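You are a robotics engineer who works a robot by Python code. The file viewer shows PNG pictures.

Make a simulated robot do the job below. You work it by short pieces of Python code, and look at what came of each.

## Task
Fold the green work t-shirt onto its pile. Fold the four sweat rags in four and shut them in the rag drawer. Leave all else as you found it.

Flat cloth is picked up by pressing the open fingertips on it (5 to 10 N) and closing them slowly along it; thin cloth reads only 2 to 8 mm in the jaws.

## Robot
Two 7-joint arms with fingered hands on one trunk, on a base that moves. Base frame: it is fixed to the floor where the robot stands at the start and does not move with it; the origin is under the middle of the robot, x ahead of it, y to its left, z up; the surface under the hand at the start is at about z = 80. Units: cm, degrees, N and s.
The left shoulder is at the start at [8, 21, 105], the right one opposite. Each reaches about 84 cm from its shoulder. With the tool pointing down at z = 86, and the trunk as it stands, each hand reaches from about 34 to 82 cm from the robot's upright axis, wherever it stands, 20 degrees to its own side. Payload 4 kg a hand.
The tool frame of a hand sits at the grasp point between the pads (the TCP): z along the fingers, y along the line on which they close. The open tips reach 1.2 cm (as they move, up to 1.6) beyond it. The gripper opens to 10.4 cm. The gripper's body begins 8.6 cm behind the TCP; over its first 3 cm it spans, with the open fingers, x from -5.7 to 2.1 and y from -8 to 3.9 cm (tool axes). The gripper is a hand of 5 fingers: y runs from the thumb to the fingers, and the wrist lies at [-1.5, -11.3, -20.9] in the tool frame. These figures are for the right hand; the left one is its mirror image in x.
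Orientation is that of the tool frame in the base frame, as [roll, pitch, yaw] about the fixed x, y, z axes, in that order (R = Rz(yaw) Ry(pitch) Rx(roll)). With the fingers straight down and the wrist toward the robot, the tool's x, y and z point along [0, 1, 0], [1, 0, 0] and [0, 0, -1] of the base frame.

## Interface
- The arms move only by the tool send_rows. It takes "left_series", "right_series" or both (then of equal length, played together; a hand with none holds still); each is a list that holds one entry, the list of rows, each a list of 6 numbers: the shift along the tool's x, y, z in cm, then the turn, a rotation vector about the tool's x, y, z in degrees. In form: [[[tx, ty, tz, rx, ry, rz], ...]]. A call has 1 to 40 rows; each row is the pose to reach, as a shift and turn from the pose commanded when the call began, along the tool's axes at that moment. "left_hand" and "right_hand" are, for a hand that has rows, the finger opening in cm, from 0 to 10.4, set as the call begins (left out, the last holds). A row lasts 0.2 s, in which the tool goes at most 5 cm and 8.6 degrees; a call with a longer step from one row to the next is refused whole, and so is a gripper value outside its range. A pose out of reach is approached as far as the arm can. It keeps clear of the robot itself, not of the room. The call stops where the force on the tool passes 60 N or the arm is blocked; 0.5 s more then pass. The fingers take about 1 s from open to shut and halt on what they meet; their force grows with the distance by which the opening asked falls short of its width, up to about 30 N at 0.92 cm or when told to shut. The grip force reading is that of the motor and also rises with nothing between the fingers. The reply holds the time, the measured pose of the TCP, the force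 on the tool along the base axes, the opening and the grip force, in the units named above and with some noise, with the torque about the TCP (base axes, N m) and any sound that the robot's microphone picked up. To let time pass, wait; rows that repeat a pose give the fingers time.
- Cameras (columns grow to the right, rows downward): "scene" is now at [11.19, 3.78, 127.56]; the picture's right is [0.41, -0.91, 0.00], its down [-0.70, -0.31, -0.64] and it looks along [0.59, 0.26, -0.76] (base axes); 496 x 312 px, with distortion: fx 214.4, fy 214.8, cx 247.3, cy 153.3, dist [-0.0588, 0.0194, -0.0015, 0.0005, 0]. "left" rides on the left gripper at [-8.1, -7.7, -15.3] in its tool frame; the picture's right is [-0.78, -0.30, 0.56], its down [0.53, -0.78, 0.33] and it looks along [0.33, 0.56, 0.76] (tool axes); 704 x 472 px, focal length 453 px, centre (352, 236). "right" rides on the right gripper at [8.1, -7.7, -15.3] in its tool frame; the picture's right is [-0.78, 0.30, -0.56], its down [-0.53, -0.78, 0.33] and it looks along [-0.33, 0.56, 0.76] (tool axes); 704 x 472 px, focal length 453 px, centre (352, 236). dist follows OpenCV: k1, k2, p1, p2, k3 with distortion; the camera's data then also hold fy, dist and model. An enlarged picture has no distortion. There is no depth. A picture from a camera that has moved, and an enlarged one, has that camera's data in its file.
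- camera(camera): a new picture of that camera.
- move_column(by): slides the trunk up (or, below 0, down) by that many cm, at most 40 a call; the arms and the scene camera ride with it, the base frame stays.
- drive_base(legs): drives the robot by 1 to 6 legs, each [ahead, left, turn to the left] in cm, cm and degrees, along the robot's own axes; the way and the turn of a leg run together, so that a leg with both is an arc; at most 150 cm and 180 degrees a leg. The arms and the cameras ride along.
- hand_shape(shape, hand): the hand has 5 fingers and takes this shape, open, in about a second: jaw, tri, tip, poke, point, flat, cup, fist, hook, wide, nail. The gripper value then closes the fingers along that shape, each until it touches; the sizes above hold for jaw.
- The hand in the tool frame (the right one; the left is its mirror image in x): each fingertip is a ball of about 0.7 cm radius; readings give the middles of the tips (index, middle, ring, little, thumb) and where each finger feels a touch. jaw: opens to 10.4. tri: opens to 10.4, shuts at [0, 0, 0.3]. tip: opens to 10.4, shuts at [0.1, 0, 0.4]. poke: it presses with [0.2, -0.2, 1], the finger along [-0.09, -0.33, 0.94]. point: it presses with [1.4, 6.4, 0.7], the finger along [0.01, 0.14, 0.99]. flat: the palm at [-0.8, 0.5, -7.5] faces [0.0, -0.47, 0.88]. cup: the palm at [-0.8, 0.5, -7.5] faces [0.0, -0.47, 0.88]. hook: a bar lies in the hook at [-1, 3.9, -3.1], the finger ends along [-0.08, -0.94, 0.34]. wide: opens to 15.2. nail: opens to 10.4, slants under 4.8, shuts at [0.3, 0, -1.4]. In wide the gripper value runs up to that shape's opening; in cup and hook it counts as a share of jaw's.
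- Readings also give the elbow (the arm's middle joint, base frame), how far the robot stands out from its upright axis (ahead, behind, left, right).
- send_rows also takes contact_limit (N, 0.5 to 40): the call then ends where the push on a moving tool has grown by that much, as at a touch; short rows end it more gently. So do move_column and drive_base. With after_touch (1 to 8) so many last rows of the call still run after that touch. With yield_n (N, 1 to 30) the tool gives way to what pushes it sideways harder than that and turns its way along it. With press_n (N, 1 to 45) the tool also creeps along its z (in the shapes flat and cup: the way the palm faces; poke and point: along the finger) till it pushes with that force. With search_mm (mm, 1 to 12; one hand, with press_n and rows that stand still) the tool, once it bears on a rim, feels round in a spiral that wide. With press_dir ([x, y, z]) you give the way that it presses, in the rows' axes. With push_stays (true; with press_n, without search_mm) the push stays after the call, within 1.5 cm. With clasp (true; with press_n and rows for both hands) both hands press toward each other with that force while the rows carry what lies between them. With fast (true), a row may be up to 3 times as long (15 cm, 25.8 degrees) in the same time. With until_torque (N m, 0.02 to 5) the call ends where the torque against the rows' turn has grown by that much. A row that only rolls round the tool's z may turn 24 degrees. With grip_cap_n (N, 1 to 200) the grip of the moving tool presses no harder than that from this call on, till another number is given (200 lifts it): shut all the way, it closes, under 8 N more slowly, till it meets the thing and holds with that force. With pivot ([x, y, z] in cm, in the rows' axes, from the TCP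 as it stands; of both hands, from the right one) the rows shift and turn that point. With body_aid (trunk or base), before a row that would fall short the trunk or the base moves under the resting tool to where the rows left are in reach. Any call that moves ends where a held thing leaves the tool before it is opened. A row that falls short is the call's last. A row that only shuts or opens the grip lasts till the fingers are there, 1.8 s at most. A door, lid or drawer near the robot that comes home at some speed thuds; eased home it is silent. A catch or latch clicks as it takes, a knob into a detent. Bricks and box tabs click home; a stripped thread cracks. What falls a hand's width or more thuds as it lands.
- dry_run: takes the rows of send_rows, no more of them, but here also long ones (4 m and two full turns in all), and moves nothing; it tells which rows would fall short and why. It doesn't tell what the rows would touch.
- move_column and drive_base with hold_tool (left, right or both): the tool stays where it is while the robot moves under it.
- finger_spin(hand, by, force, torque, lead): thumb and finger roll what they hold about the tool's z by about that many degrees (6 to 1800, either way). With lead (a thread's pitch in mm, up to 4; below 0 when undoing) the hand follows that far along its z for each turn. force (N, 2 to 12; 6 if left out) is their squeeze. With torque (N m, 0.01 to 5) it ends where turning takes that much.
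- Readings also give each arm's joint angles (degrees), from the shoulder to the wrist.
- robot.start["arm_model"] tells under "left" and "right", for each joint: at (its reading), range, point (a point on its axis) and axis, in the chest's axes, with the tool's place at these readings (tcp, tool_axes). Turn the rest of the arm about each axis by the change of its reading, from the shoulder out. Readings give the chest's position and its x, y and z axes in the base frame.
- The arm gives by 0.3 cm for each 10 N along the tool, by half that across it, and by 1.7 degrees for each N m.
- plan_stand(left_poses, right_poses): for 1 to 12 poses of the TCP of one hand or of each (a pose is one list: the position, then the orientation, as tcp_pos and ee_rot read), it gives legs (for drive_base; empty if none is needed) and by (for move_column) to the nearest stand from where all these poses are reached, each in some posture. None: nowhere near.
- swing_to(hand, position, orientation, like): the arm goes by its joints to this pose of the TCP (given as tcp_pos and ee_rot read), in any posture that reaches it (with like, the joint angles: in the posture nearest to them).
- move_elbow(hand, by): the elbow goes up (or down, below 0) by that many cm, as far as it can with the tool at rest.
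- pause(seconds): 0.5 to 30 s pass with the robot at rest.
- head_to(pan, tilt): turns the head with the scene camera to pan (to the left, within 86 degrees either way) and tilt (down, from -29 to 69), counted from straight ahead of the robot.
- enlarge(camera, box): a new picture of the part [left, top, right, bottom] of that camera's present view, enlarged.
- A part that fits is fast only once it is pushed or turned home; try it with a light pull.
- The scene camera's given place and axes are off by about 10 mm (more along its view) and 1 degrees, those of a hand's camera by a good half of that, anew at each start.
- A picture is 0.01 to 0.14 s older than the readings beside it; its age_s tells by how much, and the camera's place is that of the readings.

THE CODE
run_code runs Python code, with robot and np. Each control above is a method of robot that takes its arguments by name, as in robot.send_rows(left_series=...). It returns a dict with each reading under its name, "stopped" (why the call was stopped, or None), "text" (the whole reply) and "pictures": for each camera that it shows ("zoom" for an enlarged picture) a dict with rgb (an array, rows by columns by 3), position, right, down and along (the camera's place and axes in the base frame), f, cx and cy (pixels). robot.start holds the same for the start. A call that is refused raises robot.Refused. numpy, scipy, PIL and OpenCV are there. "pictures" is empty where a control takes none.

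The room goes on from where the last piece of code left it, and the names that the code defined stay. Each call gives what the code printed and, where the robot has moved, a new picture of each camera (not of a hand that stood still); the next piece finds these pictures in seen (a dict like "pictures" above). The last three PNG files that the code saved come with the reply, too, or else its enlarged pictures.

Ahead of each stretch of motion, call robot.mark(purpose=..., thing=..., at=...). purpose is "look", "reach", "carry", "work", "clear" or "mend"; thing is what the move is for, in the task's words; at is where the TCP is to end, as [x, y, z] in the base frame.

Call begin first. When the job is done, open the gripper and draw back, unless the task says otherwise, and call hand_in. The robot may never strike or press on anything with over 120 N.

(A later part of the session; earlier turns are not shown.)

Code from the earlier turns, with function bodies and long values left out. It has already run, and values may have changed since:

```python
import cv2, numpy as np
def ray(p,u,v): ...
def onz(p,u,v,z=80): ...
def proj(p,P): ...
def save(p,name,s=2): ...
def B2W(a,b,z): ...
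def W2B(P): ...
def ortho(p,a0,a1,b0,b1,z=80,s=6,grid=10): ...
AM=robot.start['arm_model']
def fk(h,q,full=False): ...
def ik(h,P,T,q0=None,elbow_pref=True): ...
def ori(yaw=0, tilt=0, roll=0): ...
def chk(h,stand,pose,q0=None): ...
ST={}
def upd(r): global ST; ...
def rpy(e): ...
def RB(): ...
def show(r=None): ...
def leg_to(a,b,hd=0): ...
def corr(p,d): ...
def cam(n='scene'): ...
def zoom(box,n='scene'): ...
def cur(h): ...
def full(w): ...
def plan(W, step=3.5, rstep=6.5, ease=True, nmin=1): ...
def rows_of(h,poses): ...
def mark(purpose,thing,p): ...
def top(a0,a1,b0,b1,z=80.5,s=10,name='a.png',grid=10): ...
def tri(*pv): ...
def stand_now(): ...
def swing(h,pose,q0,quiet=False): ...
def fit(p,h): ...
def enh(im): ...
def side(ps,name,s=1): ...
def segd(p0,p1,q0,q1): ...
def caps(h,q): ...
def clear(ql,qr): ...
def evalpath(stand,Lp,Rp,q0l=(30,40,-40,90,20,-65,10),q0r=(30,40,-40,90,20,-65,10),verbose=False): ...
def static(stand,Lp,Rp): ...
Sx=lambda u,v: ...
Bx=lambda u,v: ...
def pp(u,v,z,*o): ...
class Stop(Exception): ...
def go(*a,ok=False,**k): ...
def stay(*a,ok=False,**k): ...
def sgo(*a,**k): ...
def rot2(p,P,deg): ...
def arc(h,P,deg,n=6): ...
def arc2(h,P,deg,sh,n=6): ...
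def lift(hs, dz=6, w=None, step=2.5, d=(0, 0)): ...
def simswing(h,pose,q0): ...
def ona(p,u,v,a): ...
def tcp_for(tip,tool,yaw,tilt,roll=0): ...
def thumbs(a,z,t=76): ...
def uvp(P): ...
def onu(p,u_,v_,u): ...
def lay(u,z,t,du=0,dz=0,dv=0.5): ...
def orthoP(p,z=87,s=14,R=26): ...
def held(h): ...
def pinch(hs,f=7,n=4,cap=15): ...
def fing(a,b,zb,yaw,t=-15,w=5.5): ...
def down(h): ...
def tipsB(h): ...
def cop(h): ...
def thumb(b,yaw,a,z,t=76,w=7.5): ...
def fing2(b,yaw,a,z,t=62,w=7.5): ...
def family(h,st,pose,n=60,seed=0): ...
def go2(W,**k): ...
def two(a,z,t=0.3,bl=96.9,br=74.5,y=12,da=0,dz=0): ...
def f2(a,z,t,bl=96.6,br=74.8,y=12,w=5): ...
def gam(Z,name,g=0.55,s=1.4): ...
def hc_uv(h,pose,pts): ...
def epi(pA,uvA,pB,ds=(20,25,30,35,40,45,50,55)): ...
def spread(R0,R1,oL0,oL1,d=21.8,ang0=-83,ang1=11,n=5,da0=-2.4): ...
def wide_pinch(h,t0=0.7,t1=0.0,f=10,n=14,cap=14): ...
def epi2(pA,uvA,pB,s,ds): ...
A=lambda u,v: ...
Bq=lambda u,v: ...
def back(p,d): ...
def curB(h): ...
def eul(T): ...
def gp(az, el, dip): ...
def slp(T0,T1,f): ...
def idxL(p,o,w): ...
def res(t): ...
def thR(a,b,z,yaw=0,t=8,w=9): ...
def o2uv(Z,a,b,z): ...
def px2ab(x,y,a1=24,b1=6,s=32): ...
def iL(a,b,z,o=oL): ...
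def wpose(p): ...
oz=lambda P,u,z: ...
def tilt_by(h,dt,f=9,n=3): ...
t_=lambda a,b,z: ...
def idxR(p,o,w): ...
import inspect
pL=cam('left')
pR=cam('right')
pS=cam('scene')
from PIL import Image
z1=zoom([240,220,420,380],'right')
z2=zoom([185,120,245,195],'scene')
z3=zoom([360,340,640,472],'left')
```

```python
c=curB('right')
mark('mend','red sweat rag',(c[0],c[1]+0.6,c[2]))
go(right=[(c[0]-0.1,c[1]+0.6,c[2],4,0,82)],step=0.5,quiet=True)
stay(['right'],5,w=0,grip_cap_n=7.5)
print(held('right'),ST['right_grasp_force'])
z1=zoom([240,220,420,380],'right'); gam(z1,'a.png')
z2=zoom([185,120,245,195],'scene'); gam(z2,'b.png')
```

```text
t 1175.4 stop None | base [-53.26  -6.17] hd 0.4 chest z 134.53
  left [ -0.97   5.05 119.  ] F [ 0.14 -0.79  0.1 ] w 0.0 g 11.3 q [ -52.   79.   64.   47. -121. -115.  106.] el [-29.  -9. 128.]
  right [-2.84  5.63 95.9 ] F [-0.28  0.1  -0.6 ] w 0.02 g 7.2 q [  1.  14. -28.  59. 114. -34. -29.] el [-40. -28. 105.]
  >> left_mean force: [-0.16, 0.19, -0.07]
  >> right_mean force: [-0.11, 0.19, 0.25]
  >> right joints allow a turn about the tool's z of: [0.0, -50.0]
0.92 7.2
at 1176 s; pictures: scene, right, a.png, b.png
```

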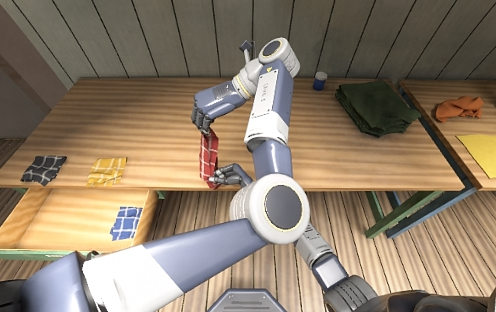

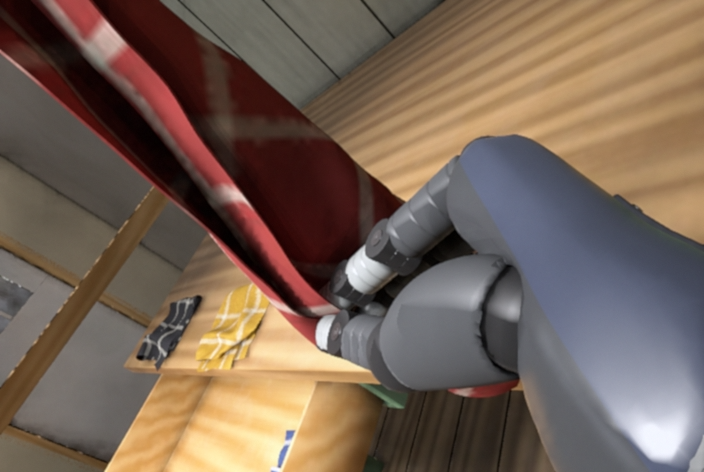

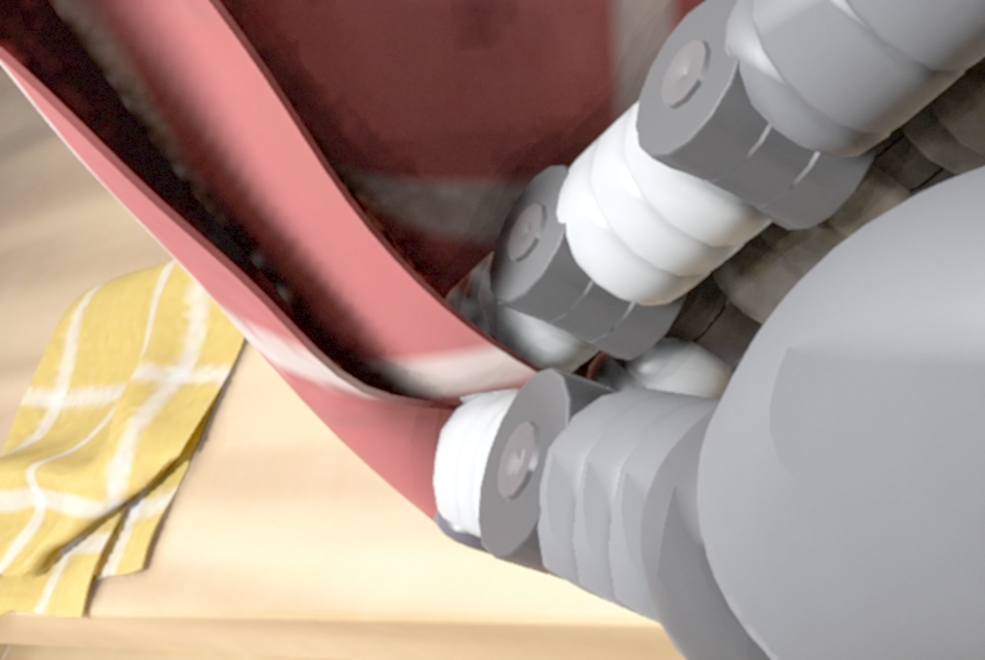

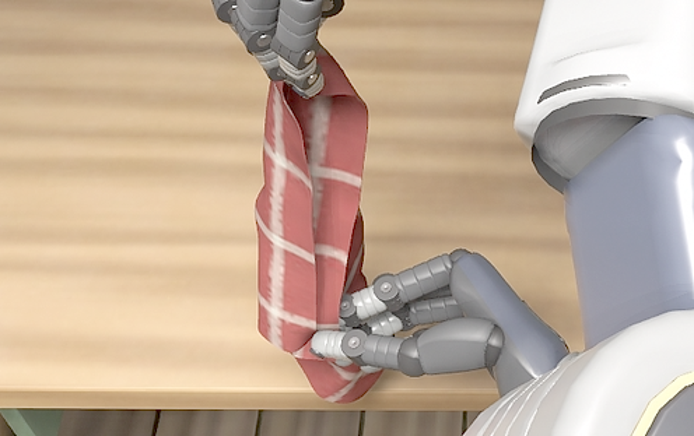

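```python
L0=curB('left');R0=curB('right')
def spread_path(L1,R1,n=8,d=22.6,fo=lambda f:f):
    Ls,Rs=[],[]
    TL0,TL1=ori(*L0[3:]),ori(*L1[3:]);TR0,TR1=ori(*R0[3:]),ori(*R1[3:])
    v0=R0[:3]-L0[:3];v1=np.array(R1[:3])-L1[:3]
    u0=v0/np.linalg.norm(v0);u1=v1/np.linalg.norm(v1);om=np.arccos(u0@u1)
    for k in range(1,n+1):
        f=k/n
        Lp=L0[:3]+(np.array(L1[:3])-L0[:3])*f
        u=(np.sin((1-f)*om)*u0+np.sin(f*om)*u1)/np.sin(om)
        dd=d if k<n else np.linalg.norm(v1)
        Ls.append((*Lp,*eul(slp(TL0,TL1,fo(f)))));Rs.append((*(Lp+u*dd),*eul(slp(TR0,TR1,f))))
    return Ls,Rs
print(stand_now())
ql=ST['left_joints'] if 'left_joints' in ST else None
print([k for k in ST.keys()])
for zz in (111,114):
  for fo in (lambda f:f, lambda f:min(1,1.25*f)):
    Ls,Rs=spread_path((-7,2.4,zz,-18,30,0),(-7,-20.3,zz,18,30,0),fo=fo)
    print(zz,evalpath(stand_now(),[tuple(L0)]+Ls,[tuple(R0)]+Rs,[-52,79,64,47,-121,-115,106],[1,14,-28,59,114,-34,-29]))
print(np.round(Ls,1));print(np.round(Rs,1))
```

```text
(np.float64(-52.61796688668536), np.float64(-6.203887111483709), np.float64(0.4499999999999993), np.float64(134.53))
['stopped', 'text', 'clock', 'left_tcp_pos', 'left_ee_rot', 'left_wrist_force', 'left_moment', 'left_gripper_width', 'left_grasp_force', 'left_shape', 'left_fingertips', 'left_joint angles', 'left_elbow', 'right_tcp_pos', 'right_ee_rot', 'right_wrist_force', 'right_moment', 'right_gripper_width', 'right_grasp_force', 'right_shape', 'right_fingertips', 'right_joint angles', 'right_elbow', 'trunk travel left (down, up)', 'robot x, y, heading', 'stands out', 'chest position', 'chest axes', 'head pan, tilt', "left joints allow a turn about the tool's z of", "right joints allow a turn about the tool's z of", 'left_mean force', 'right_mean force', 'stopped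 in row 1 (left hand)', 'stopped in row 4 (left hand)', 'left_touch', 'left_still pressing with', 'stopped in row 4 (right hand)', 'right_touch', 'right hand out of reach, approached as far as the arm can', 'stopped in row 6 (left hand)']
111 [  0.    0.3   6.3 -12.3]
111 [  0.    0.3   6.1 -11.5]
114 [  0.    0.3   5.9 -11.8]
114 [  0.    0.3   5.9 -10.9]
[[ -1.7   4.7 118.4  89.4  21.  -10.5]
 [ -2.5   4.4 117.8  69.2  24.  -10.2]
 [ -3.2   4.1 117.1  49.2  26.7  -8.9]
 [ -4.    3.7 116.5  29.2  28.7  -6.8]
 [ -4.7   3.4 115.9   9.5  30.   -4.1]
 [ -5.5   3.1 115.2 -10.2  30.2  -1.2]
 [ -6.2   2.7 114.6 -18.   30.    0. ]
 [ -7.    2.4 114.  -18.   30.    0. ]]
[[ -3.5   0.8  96.2  16.3  14.   71.9]
 [ -4.2  -3.9  96.8  19.4  18.7  61.7]
 [ -4.8  -8.2  98.2  20.4  21.4  51.4]
 [ -5.3 -12.1 100.4  20.6  23.4  41.1]
 [ -5.8 -15.3 103.2  20.4  25.1  30.8]
 [ -6.2 -17.8 106.5  19.9  26.7  20.5]
 [ -6.6 -19.4 110.2  19.1  28.3  10.2]
 [ -7.  -20.3 114.   18.   30.    0. ]]
at 1176 s; pictures: none, as the robot has not moved
```

```python
Ls,Rs=spread_path((-7,2.4,113,-18,30,0),(-7,-20.3,113,18,30,0),fo=lambda f:min(1,1.1*f))
print(AM['left']['range'])
print(evalpath(stand_now(),[tuple(L0)]+Ls,[tuple(R0)]+Rs,ST['left_joint angles'],ST['right_joint angles'],verbose=True))
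d=go(left=Ls,right=Rs,dry=True,step=2.0,rstep=6)
```

```text
[[-107.0, 107.0], [-66.0, 124.0], [-147.0, 147.0], [2.0, 147.0], [-164.0, 164.0], [-115.0, 115.0], [-172.0, 172.0]]
left [ -0.97   5.05 119.   109.55  18.1   -9.8 ] [ -52.   79.   64.   48. -121. -115.  105.] e 0.0 el [-28. -10. 128.]
right [-2.84  5.63 95.9   3.55 -0.3  81.9 ] [  1.  14. -28.  59. 113. -33. -29.] e 0.0 el [-39. -28. 105.]
left [ -1.73   4.72 118.25  91.83  20.65 -10.49] [ -64.   72.   62.   65. -120. -100.   90.] e 0.0 el [-34. -11. 124.]
right [-3.52  0.79 96.07 16.34 14.03 71.95] [  9.   7. -25.  71.  91. -37. -20.] e 0.0 el [-43. -28. 105.]
left [ -2.48   4.39 117.5   74.07  23.29 -10.39] [ -75.   64.   63.   81. -115.  -86.   77.] e 0.0 el [-39. -11. 121.]
right [-4.17 -3.87 96.53 19.43 18.72 61.71] [ 14.   2. -21.  81.  75. -43. -17.] e 0.0 el [-45. -28. 104.]
left [ -3.23   4.06 116.75  56.37  25.77  -9.5 ] [ -84.   56.   66.   95. -105.  -73.   62.] e 0.0 el [-44. -10. 117.]
right [-4.76 -8.21 97.83 20.44 21.39 51.42] [ 17.  -1. -18.  91.  64. -48. -17.] e 0.0 el [-47. -27. 105.]
left [ -3.99   3.73 116.    38.78  27.85  -7.91] [-93.  48.  70. 108. -89. -63.  45.] e 0.0 el [-48.  -7. 114.]
right [ -5.29 -12.06  99.88  20.65  23.37  41.12] [ 19.  -4. -15. 100.  55. -53. -18.] e 0.0 el [-49. -26. 105.]
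left [ -4.74   3.39 115.25  21.32  29.35  -5.78] [-97.  37.  74. 119. -64. -59.  25.] e 0.0 el [-49.  -3. 110.]
right [ -5.76 -15.28 102.56  20.41  25.06  30.82] [ 21.  -5. -13. 109.  47. -57. -19.] e 0.0 el [-49. -26. 105.]
left [ -5.49   3.06 114.5    3.99  30.13  -3.3 ] [-97.  22.  76. 127. -34. -62.   9.] e 0.0 el [-48.   4. 107.]
right [ -6.2  -17.76 105.75  19.88  26.65  20.52] [ 21.  -5. -12. 117.  40. -60. -19.] e 0.0 el [-49. -26. 105.]
left [ -6.25   2.73 113.75 -13.29  30.13  -0.7 ] [-91.   9.  78. 130.  -3. -65.  -7.] e 0.0 el [-47.  10. 105.]
right [ -6.61 -19.42 109.29  19.08  28.27  10.25] [ 20.  -4. -13. 125.  31. -63. -19.] e 0.0 el [-49. -26. 105.]
left [ -7.    2.4 113.  -18.   30.    0. ] [-91.  -0.  77. 130.   5. -63.  -4.] e 0.0 el [-47.  15. 105.]
right [ -7.  -20.3 113.   18.   30.    0. ] [ 18.  -2. -15. 132.  20. -66. -17.] e 0.0 el [-47. -27. 105.]
[  0.    0.2   6.2 -11.3]
dry 26 rows: every row is in reach
left fingertips at the last pose, as now bent (base frame): [[28.5, 11.5, 112.8], [28.2, 13.3, 112.7], [27.8, 14.9, 113.0], [27.4, 16.5, 114.1], [27.4, 12.1, 112.3]]
right fingertips at the last pose, as now bent (base frame): [[35.5, -8.3, 112.8], [36.4, -9.8, 112.6], [37.1, -11.2, 112.9], [37.6, -12.7, 114.0], [35.1, -9.3, 112.2]]
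at 1176 s; pictures: scene
```

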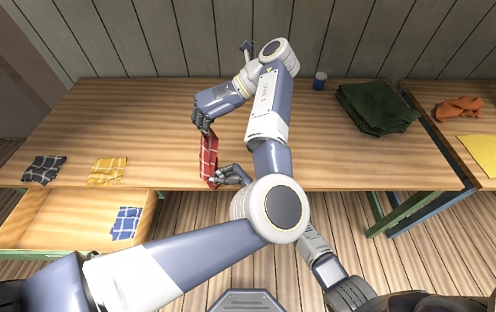

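```python
Ls,Rs=spread_path((-1,4.4,117,-18,30,0),(-1,-18.3,117,18,30,0),fo=lambda f:min(1,1.1*f))
mark('mend','red sweat rag',Rs[3][:3])
stay(['right'],1,w=0,grip_cap_n=11,quiet=True)
go(left=Ls[:4],right=Rs[:4],step=2.0,rstep=6)
print(held('left'),held('right'))
z2=zoom([170,90,290,210],'scene'); gam(z2,'b.png',g=0.8)
```

```text
t 1179.6 stop None | base [-53.26  -6.17] hd 0.4 chest z 134.75
  left [ -0.86   4.55 118.1 ] F [-0.69  0.14 -0.4 ] w 0.0 g 11.1 q [-87.  60.  74. 105. -94. -53.  41.] el [-46. -11. 119.]
  right [ -2.32 -11.03 101.97] F [-0.08  0.67  0.7 ] w 0.02 g 11.1 q [ 23.   4. -22.  97.  53. -52. -10.] el [-45. -28. 105.]
  >> left joints allow a turn about the tool's z of: [190.0, -140.0]
  >> right joints allow a turn about the tool's z of: [160.0, -170.0]
1.03 0.76
at 1180 s; pictures: scene, right, left, b.png
```

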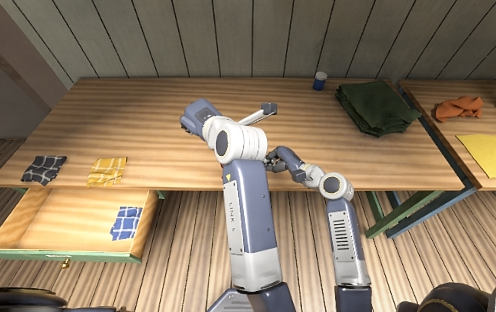

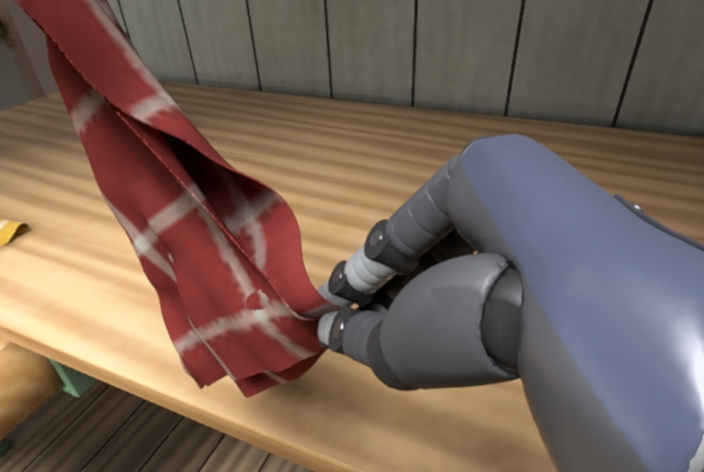

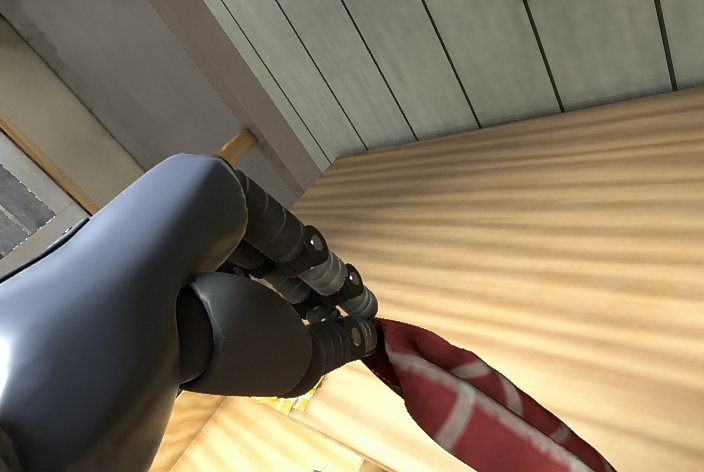

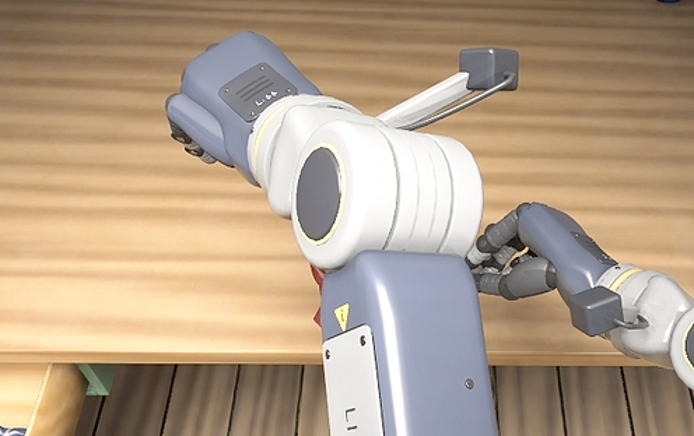

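```python
z1=zoom([120,180,420,420],'right'); gam(z1,'a.png',g=0.7)
z2=zoom([0,0,400,300],'right'); gam(z2,'b.png',g=0.7)
print(ST['right_fingertips'],ST.get('right_touch'))
```

```text
[[0.76, 0.38, 0.4], [-1.14, -0.05, 0.38], [-2.65, 0.0, -0.01], [-4.14, 0.13, -1.27], [-0.03, -0.59, 0.26]] [None, None, None, None, [0.16, -1.29, 1.29]]
at 1181 s; pictures: a.png, b.png
```

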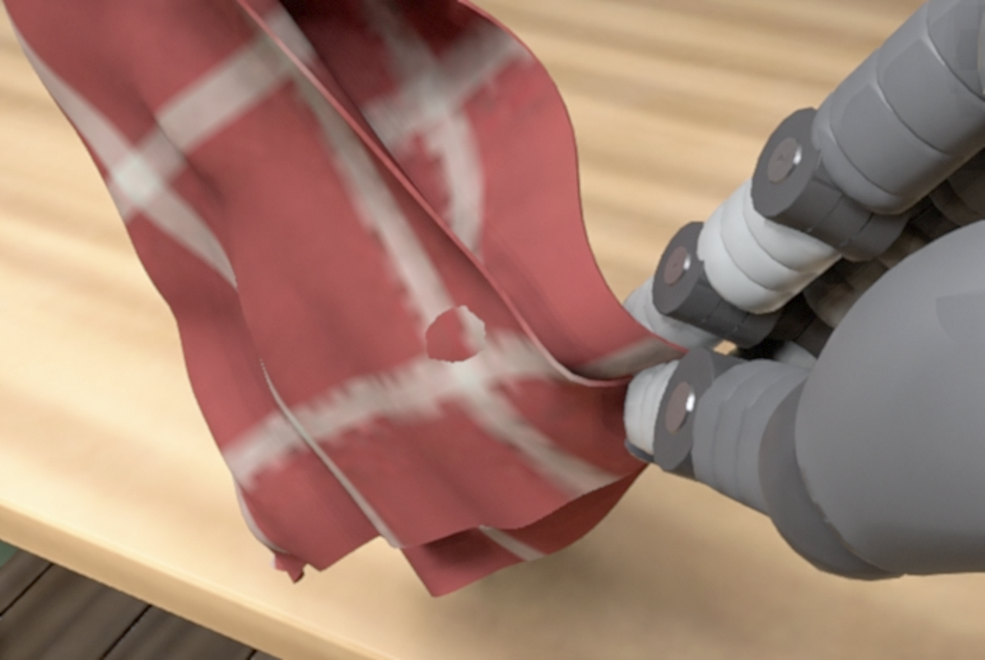

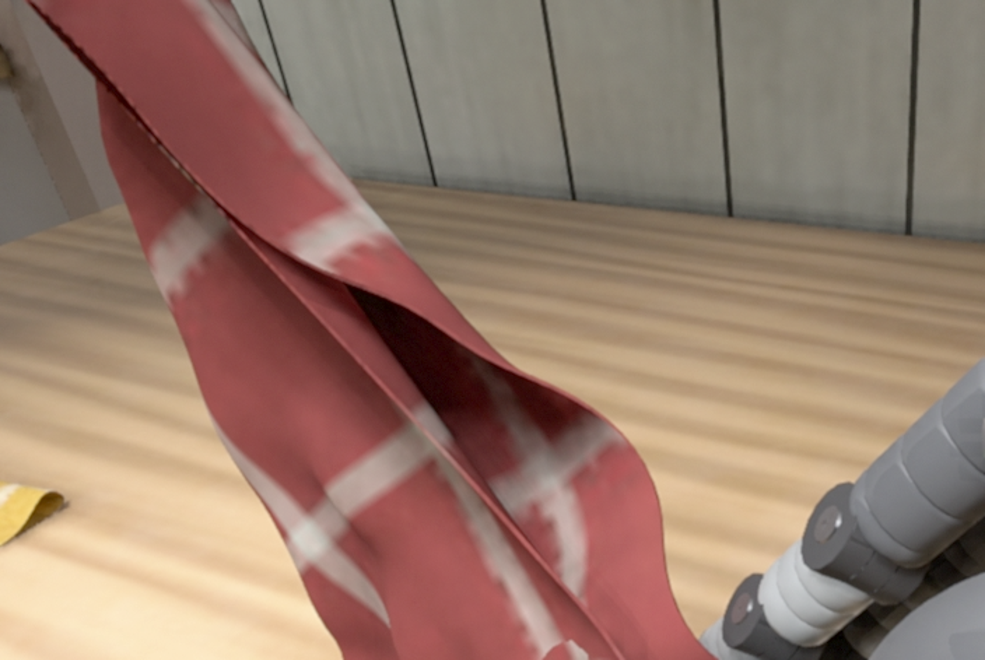

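```python
Lc=curB('left');Rc=curB('right');u=Rc[:3]-Lc[:3];dist=np.linalg.norm(u);u/=dist;print(dist)
mark('mend','red sweat rag',tuple(Rc[:3]+u*1.2))
go(right=[(*(Rc[:3]+u*1.2),*Rs[3][3:])],rh=0,grip_cap_n=3,step=0.4)
print(held('left'),held('right'),np.linalg.norm(curB('right')[:3]-curB('left')[:3]))
z1=zoom([120,180,420,420],'right'); gam(z1,'a.png',g=0.7)
```

```text
22.468242031810142
t 1182.4 stop None | base [-53.26  -6.17] hd 0.4 chest z 134.75
  left [ -0.91   4.56 118.08] F [-0.19  0.07 -0.8 ] w 0.0 g 10.6 q [-87.  60.  74. 105. -94. -53.  41.] el [-46. -11. 119.]
  right [ -2.27 -11.93 100.9 ] F [-0.26 -0.12 -0.8 ] w 0.02 g 3.1 q [ 24.   3. -21.  96.  54. -52. -14.] el [-46. -28. 105.]
  >> right joints allow a turn about the tool's z of: [170.0, -170.0]
1.03 0.82 23.857841478222625
at 1183 s; pictures: scene, right, a.png
```

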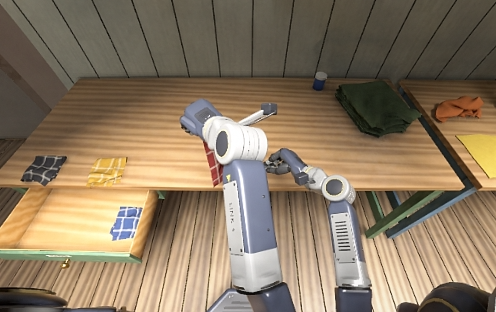

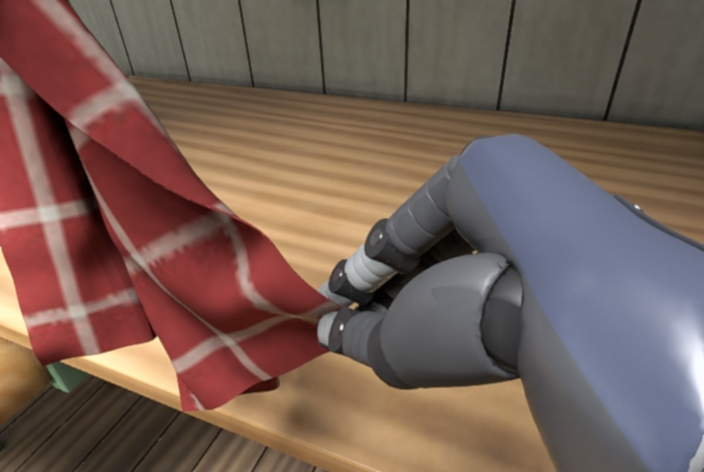

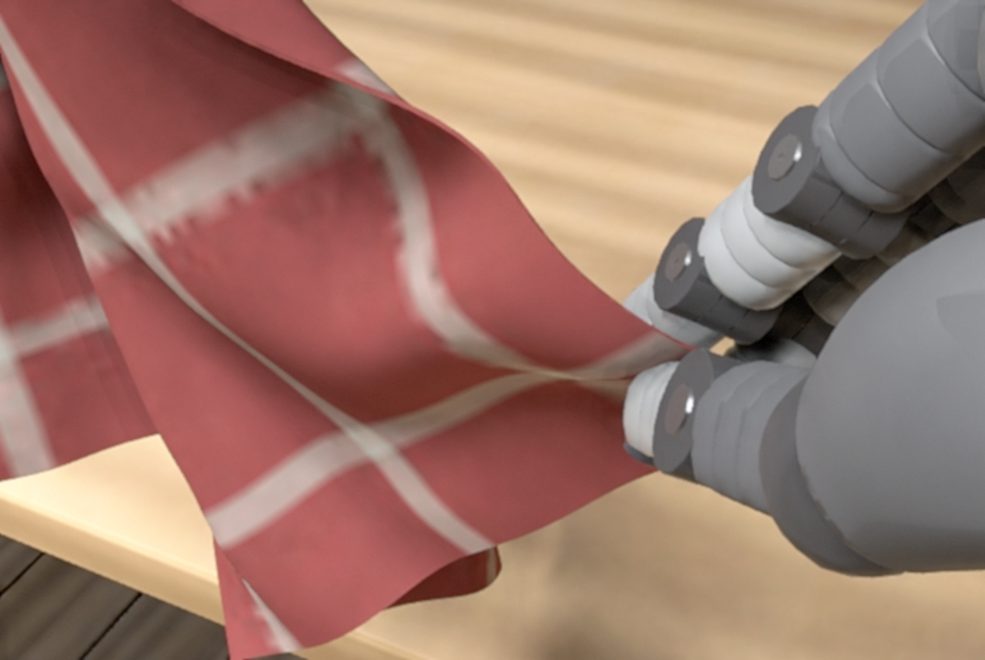

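```python
L0=curB('left');R0=curB('right')
Ls,Rs=spread_path((-2,4.4,117,-18,30,0),(-2,-18.8,117,18,30,0),n=4,d=23.2)
print(np.round(Ls,1),np.round(Rs,1))
mark('mend','red sweat rag',Rs[-1][:3])
sgo(left=Ls,right=Rs,rh=0,grip_cap_n=11,step=2.0,rstep=5)
print(held('left'),held('right'))
z2=zoom([170,90,330,220],'scene'); gam(z2,'b.png',g=0.8)
```

```text
[[ -1.2   4.5 117.8  24.7  29.1  -6.5]
 [ -1.5   4.5 117.5  10.4  30.   -4.4]
 [ -1.7   4.4 117.3  -3.8  30.3  -2.2]
 [ -2.    4.4 117.  -18.   30.    0. ]] [[ -2.2 -14.6 104.6  20.2  25.2  30.9]
 [ -2.2 -16.9 108.5  19.7  26.7  20.6]
 [ -2.1 -18.3 112.6  19.   28.3  10.3]
 [ -2.  -18.8 117.   18.   30.    0. ]]
t 1186.3 stop None | base [-53.26  -6.17] hd 0.4 chest z 134.59
  left [ -2.09   4.43 116.86] F [ 0.73 -0.04 -0.5 ] w 0.0 g 10.9 q [-67.  40.  74. 124.   1. -77. -43.] el [-39.  -3. 111.]
  right [ -2.13 -18.71 117.06] F [-0.32  0.01 -1.  ] w 0.02 g 10.9 q [ 23.  18. -27. 124.  18. -73.  -4.] el [-38. -31. 105.]
  >> left joints allow a turn about the tool's z of: [230.0, -180.0]
  >> right joints allow a turn about the tool's z of: [110.0, -230.0]
0.94 0.62
at 1187 s; pictures: scene, right, left, b.png
```

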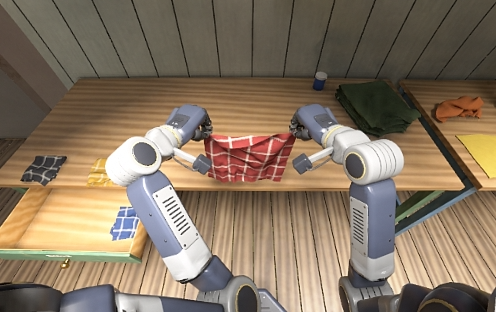

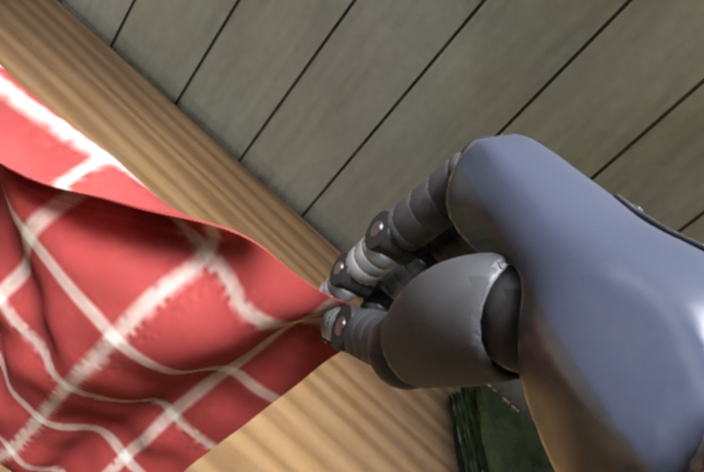

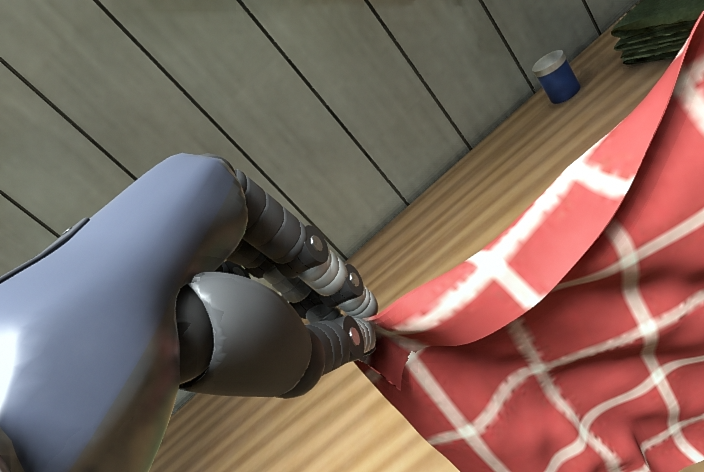

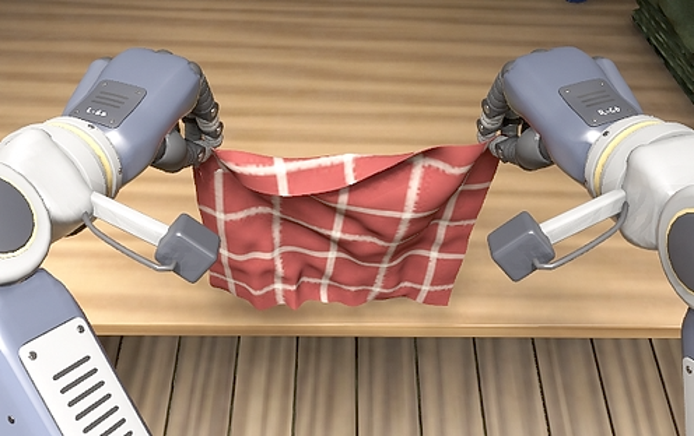

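```python
z1=zoom([260,240,400,380],'right'); gam(z1,'a.png',g=0.7)
z3=zoom([320,270,480,430],'left'); gam(z3,'c.png',g=0.7)
z2=zoom([195,120,305,195],'scene'); gam(z2,'b.png',g=0.9)
print(ST['right_fingertips'],ST['left_fingertips']); print(tipsB('left'),tipsB('right'))
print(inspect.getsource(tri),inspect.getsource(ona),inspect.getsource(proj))
```

```text
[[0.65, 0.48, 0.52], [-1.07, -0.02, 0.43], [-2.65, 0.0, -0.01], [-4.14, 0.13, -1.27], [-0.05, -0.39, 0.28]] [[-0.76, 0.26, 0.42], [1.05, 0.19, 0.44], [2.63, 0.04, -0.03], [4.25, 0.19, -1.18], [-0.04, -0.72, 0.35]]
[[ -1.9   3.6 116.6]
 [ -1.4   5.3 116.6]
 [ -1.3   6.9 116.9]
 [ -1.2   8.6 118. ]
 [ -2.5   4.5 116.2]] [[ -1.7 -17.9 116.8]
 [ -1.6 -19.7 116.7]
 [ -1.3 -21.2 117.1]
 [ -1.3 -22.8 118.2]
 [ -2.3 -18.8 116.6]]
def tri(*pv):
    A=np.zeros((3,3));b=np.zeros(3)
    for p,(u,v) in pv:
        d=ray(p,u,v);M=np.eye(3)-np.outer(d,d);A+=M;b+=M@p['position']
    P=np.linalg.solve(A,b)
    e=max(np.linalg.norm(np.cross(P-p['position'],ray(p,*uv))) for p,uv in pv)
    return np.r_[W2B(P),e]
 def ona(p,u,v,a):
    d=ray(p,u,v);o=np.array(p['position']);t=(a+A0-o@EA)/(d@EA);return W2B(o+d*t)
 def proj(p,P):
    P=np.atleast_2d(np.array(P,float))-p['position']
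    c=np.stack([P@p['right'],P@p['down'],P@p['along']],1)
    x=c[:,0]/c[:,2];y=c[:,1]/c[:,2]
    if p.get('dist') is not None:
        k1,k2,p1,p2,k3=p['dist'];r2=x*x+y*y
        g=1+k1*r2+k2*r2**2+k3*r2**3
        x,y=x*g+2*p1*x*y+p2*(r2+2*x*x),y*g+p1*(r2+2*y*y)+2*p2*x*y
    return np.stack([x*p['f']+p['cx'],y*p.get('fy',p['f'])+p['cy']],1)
at 1189 s; pictures: a.png, c.png, b.png
```

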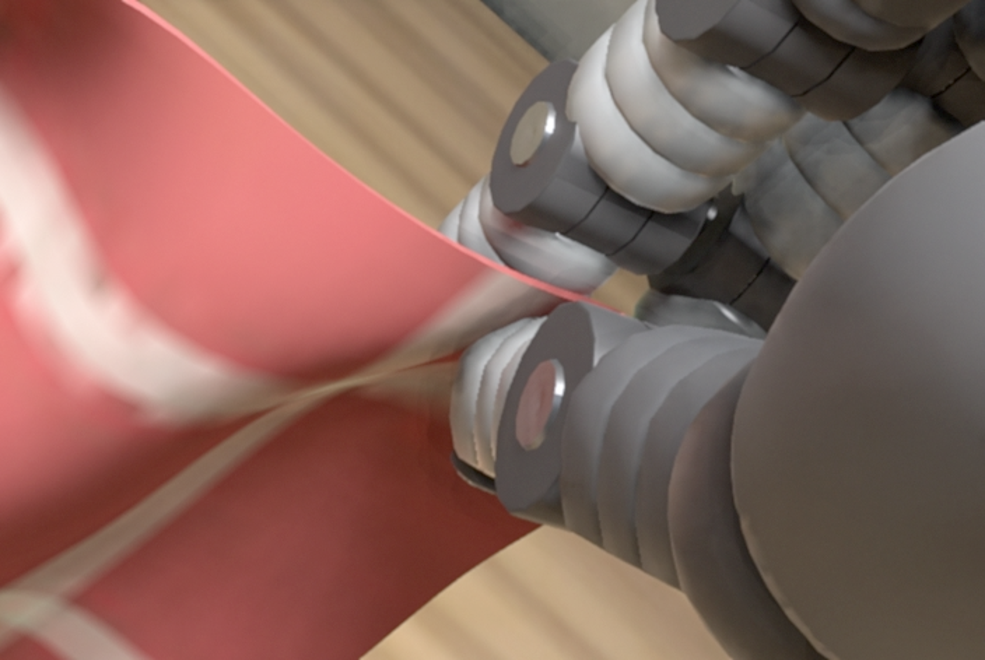

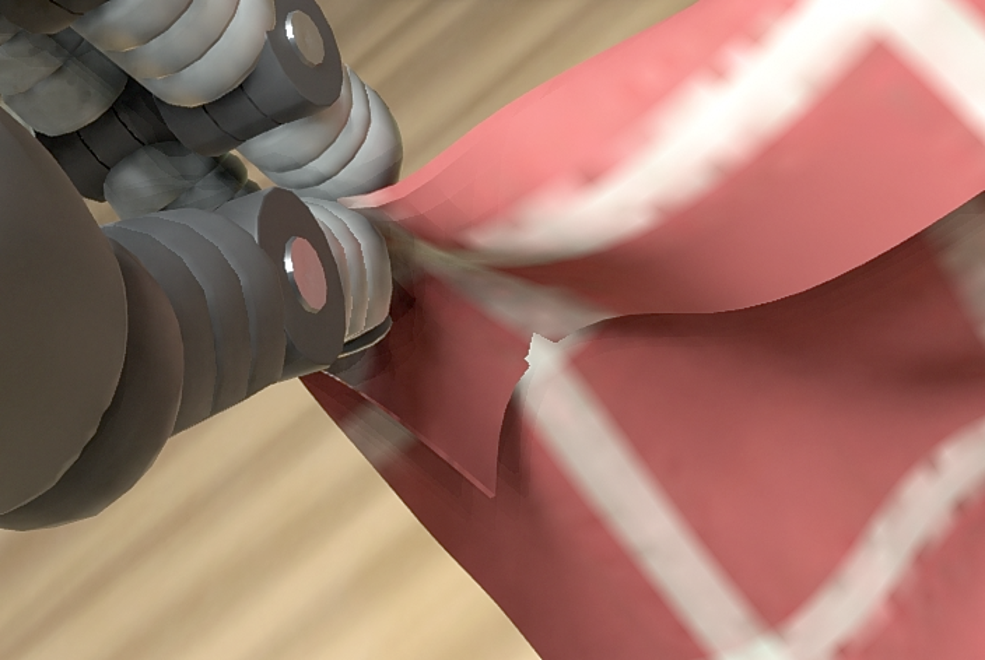

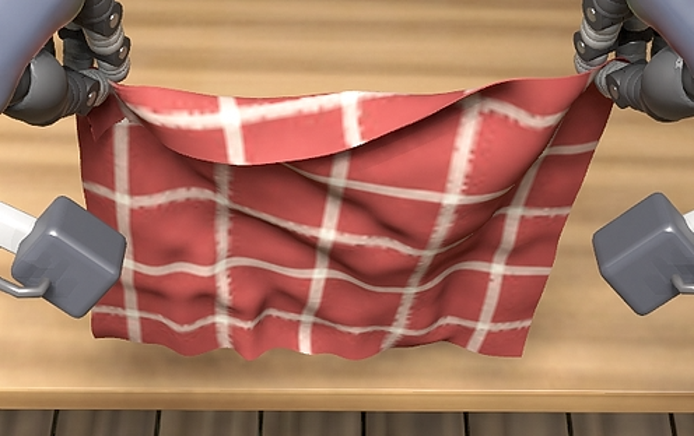

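```python
bl,br=4.9,-19.1
mark('work','red sweat rag',(23.3,br,92.3))
sgo(left=[(-7,bl,113,-18,30,0)],right=[(-7,br,113,18,30,0)],step=2.0,quiet=True)
upd(robot.move_column(by=-12))
print(curB('left'),curB('right'),held('left'),held('right'),ST['left_elbow'])
pth=[(-1,100.5),(6,101.3),(13,99),(18,95.5)]
d=go(left=[(a,bl,z,-18,30,0) for a,z in pth],right=[(a,br,z,18,30,0) for a,z in pth],dry=True)
z2=zoom([170,120,330,250],'scene'); gam(z2,'b.png',g=0.9)
```

```text
[ -6.89   4.93 101.14 -17.85  30.     0.3 ] [ -6.78 -18.97 101.06  18.05  30.2   -0.2 ] 0.94 0.62 [-9.57, -2.54, 96.17]
dry 10 rows: every row is in reach
left fingertips at the last pose, as now bent (base frame): [[51.0, 22.3, 95.1], [50.9, 24.1, 95.1], [50.4, 25.7, 95.3], [50.0, 27.3, 96.5], [50.1, 23.0, 94.6]]
right fingertips at the last pose, as now bent (base frame): [[58.8, 1.2, 95.3], [59.5, -0.5, 95.1], [60.3, -1.9, 95.5], [60.8, -3.4, 96.6], [58.5, 0.1, 95.0]]
at 1193 s; pictures: scene, right, left, b.png
```

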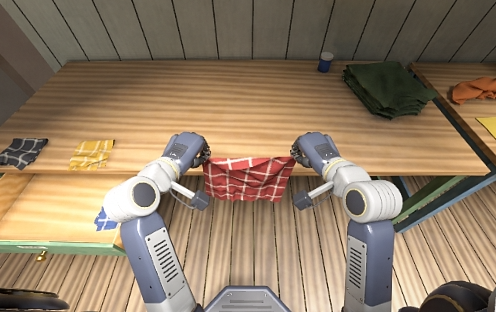

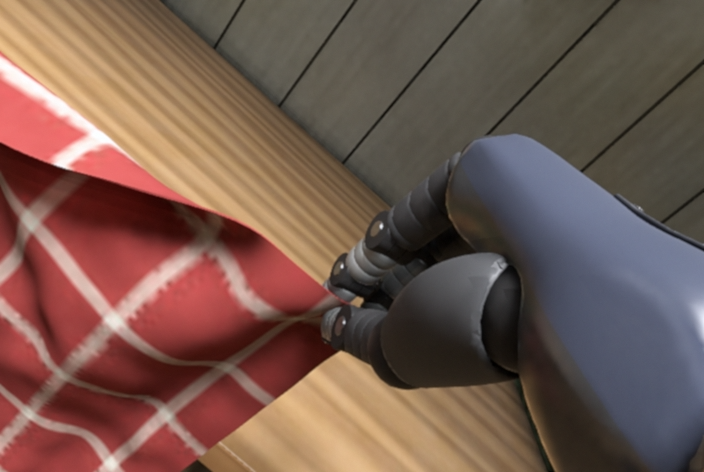

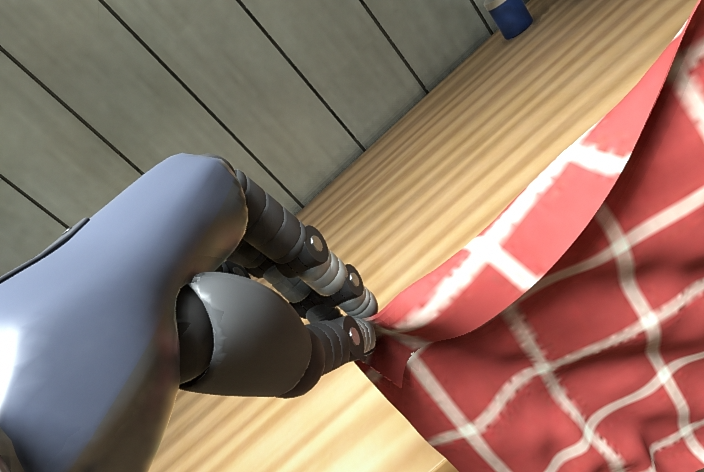

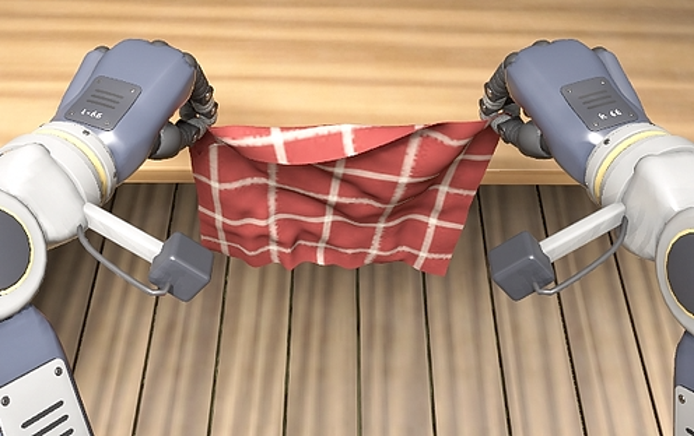

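```python
bl,br=5.2,-19.4
pth=[(-1,100.5),(6,101.3),(13,99),(18,95.5),(21,94.2),(23.3,92.3)]
fr=[0.2,0.5,0.9,1,1,1]
go(left=[(a,bl,z,-18,30,0) for a,z in pth],right=[(a+1.0*f,br,z+0.6*f,18,30,0) for (a,z),f in zip(pth,fr)],step=2.0)
print(held('left'),held('right'))
top(-5,35,-30,15,s=18,grid=5,name='a.png')
z2=zoom([190,90,310,190],'scene'); gam(z2,'b.png',g=0.9)
```

```text
t 1200.1 stop None | base [-53.26  -6.17] hd 0.4 chest z 122.67
  left [23.17  5.17 91.98] F [-0.44  0.26  0.7 ] w 0.0 g 10.8 q [-26.  55.  61.  51.  10. -39. -64.] el [-24.   3. 105.]
  right [ 24.37 -19.76  92.85] F [ 1.07 -0.27 -0.7 ] w 0.02 g 11.3 q [ 12.  49. -27.  49.  38. -28. -20.] el [-24. -32. 102.]
  >> left joints allow a turn about the tool's z of: [60.0, -30.0]
  >> right joints allow a turn about the tool's z of: [100.0, -50.0]
0.94 0.62
at 1201 s; pictures: scene, right, left, a.png, b.png
```

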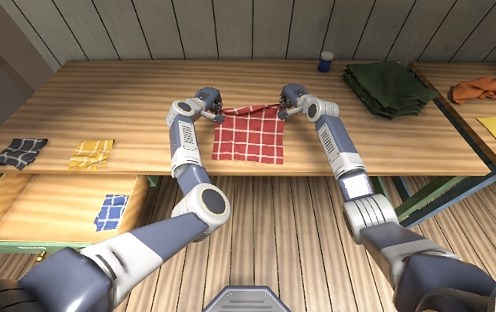

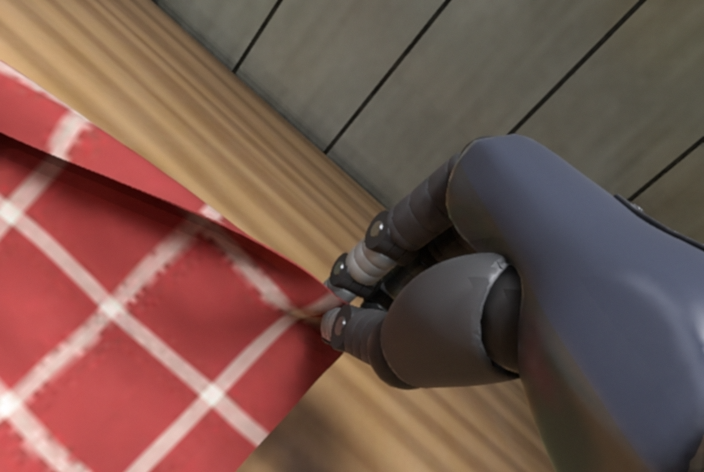

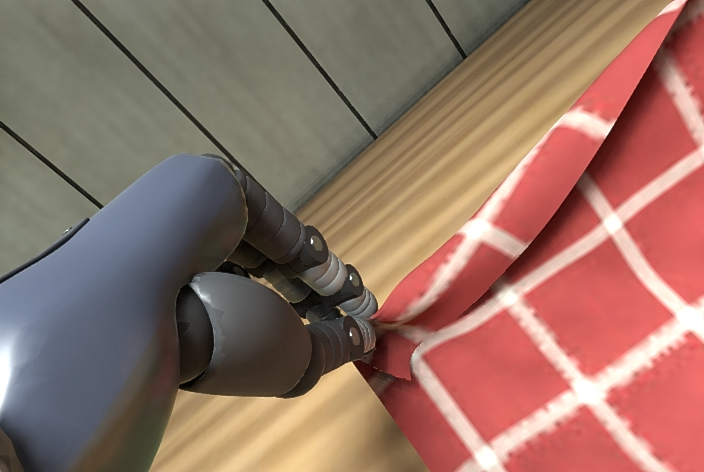

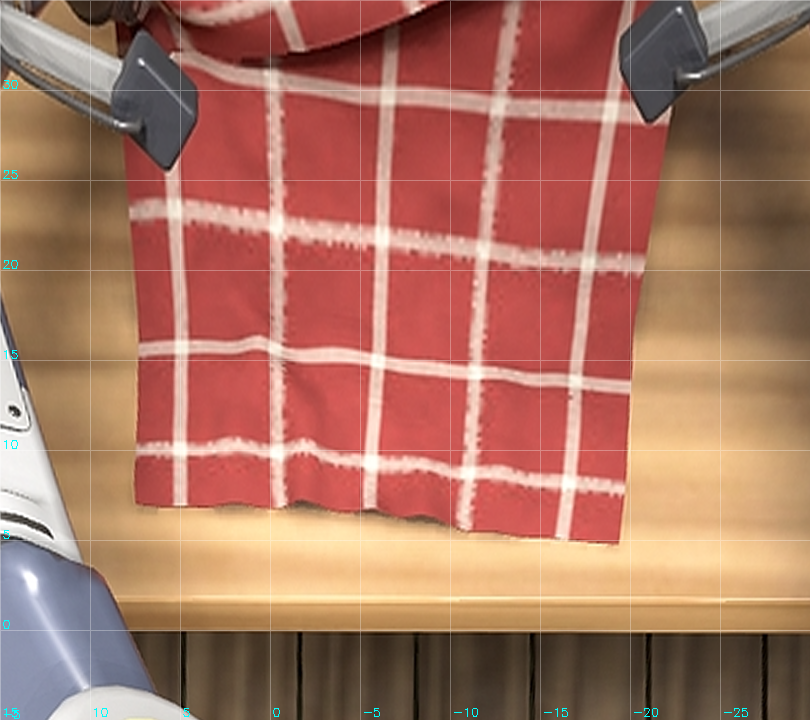

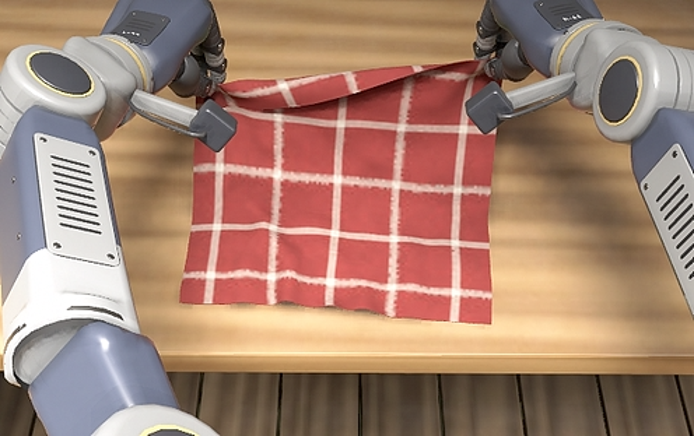

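```python
Lp=[(21.1,5.4,90.3,-18,20,0),(16.6,5.6,88.2,-16,4,0),(13.0,5.8,86.2,-14,-10,0),(10.8,5.9,84.8,-12,-20,0)]
Rp=[(19.4,-19.2,92.6,18,32,0),(13.6,-18.7,89.8,18,37,0),(9.6,-18.4,86.4,18,42,0),(7.2,-18.3,84.2,18,46,0)]
for l,r in zip(Lp,Rp): print(np.linalg.norm(np.array(l[:3])-r[:3]))
d=go(left=Lp,right=Rp,dry=True,step=2)
d=go(left=Lp+[(12,5.9,81.6,-12,-25,0)],right=Rp+[(5.9,-18.2,82.3,18,48,0)],dry=True,step=2)
print(evalpath(stand_now(),Lp,Rp,ST['left_joint angles'],ST['right_joint angles'],verbose=True))
```

```text
24.765702089785382
24.536707195546835
24.43849422529956
24.473659309551568
dry 12 rows: every row is in reach
left fingertips at the last pose, as now bent (base frame): [[43.7, 20.9, 84.4], [43.4, 22.7, 84.5], [43.1, 24.3, 84.9], [43.5, 26.0, 86.0], [42.7, 21.5, 84.8]]
right fingertips at the last pose, as now bent (base frame): [[48.1, -1.4, 84.3], [48.9, -3.1, 84.0], [49.7, -4.5, 84.3], [50.0, -6.2, 85.2], [48.0, -2.4, 83.8]]
dry 14 rows: every row is in reach
left fingertips at the last pose, as now bent (base frame): [[44.8, 21.3, 81.2], [44.5, 23.1, 81.3], [44.3, 24.7, 81.7], [44.7, 26.4, 82.7], [43.8, 21.9, 81.7]]
right fingertips at the last pose, as now bent (base frame): [[46.9, -1.7, 82.4], [47.7, -3.4, 82.1], [48.4, -4.8, 82.4], [48.7, -6.5, 83.2], [46.7, -2.7, 81.9]]
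left [ 21.1   5.4  90.3 -18.   20.    0. ] [-26.  57.  60.  51.  -4. -45. -53.] e 0.0 el [-24.   2. 105.]
right [ 19.4 -19.2  92.6  18.   32.    0. ] [ 15.  37. -26.  65.  31. -31. -17.] e 0.0 el [-29. -32.  98.]
left [ 16.6   5.6  88.2 -16.    4.    0. ] [-28.  58.  58.  53. -22. -57. -37.] e 0.0 el [-24.   2. 106.]
right [ 13.6 -18.7  89.8  18.   37.    0. ] [ 20.  22. -29.  77.  33. -25. -24.] e 0.0 el [-36. -31.  94.]
left [ 13.    5.8  86.2 -14.  -10.    0. ] [-27.  60.  55.  48. -33. -67. -27.] e 0.0 el [-23.   2. 107.]
right [  9.6 -18.4  86.4  18.   42.    0. ] [ 29.  12. -37.  79.  55. -15. -49.] e 0.0 el [-41. -31.  93.]
left [ 10.8   5.9  84.8 -12.  -20.    0. ] [-24.  62.  53.  40. -39. -73. -20.] e 0.0 el [-22.   3. 108.]
right [  7.2 -18.3  84.2  18.   46.    0. ] [ 28.   6. -31.  77.  94. -14. -94.] e 0.0 el [-44. -29.  93.]
[ 0.  37.7 13.   5.3]
at 1201 s; pictures: scene
```

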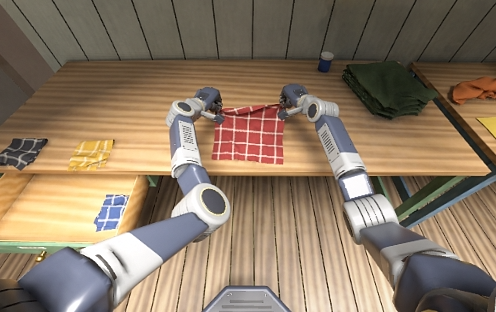

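```python
mark('work','red sweat rag',Rp[2][:3])
go(left=Lp[:3],right=Rp[:3],step=1.8,rstep=5)
print(held('left'),held('right'))
top(-5,35,-30,15,s=18,grid=5,name='a.png')
z2=zoom([190,100,310,190],'scene'); gam(z2,'b.png',g=0.9)
```

```text
t 1204.2 stop None | base [-53.26  -6.17] hd 0.4 chest z 122.57
  left [12.98  5.77 86.3 ] F [0.23 0.34 0.4 ] w 0.0 g 11.4 q [-28.  61.  59.  48. -36. -67. -29.] el [-23.   1. 107.]
  right [  9.43 -18.2   86.47] F [ 0.15 -0.48 -0.3 ] w 0.02 g 11.4 q [ 30.  12. -38.  80.  52. -15. -46.] el [-41. -30.  93.]
  >> left joints allow a turn about the tool's z of: [50.0, -70.0]
  >> right joints allow a turn about the tool's z of: [0.0, -290.0]
0.98 0.58
at 1204 s; pictures: scene, right, left, a.png, b.png
```

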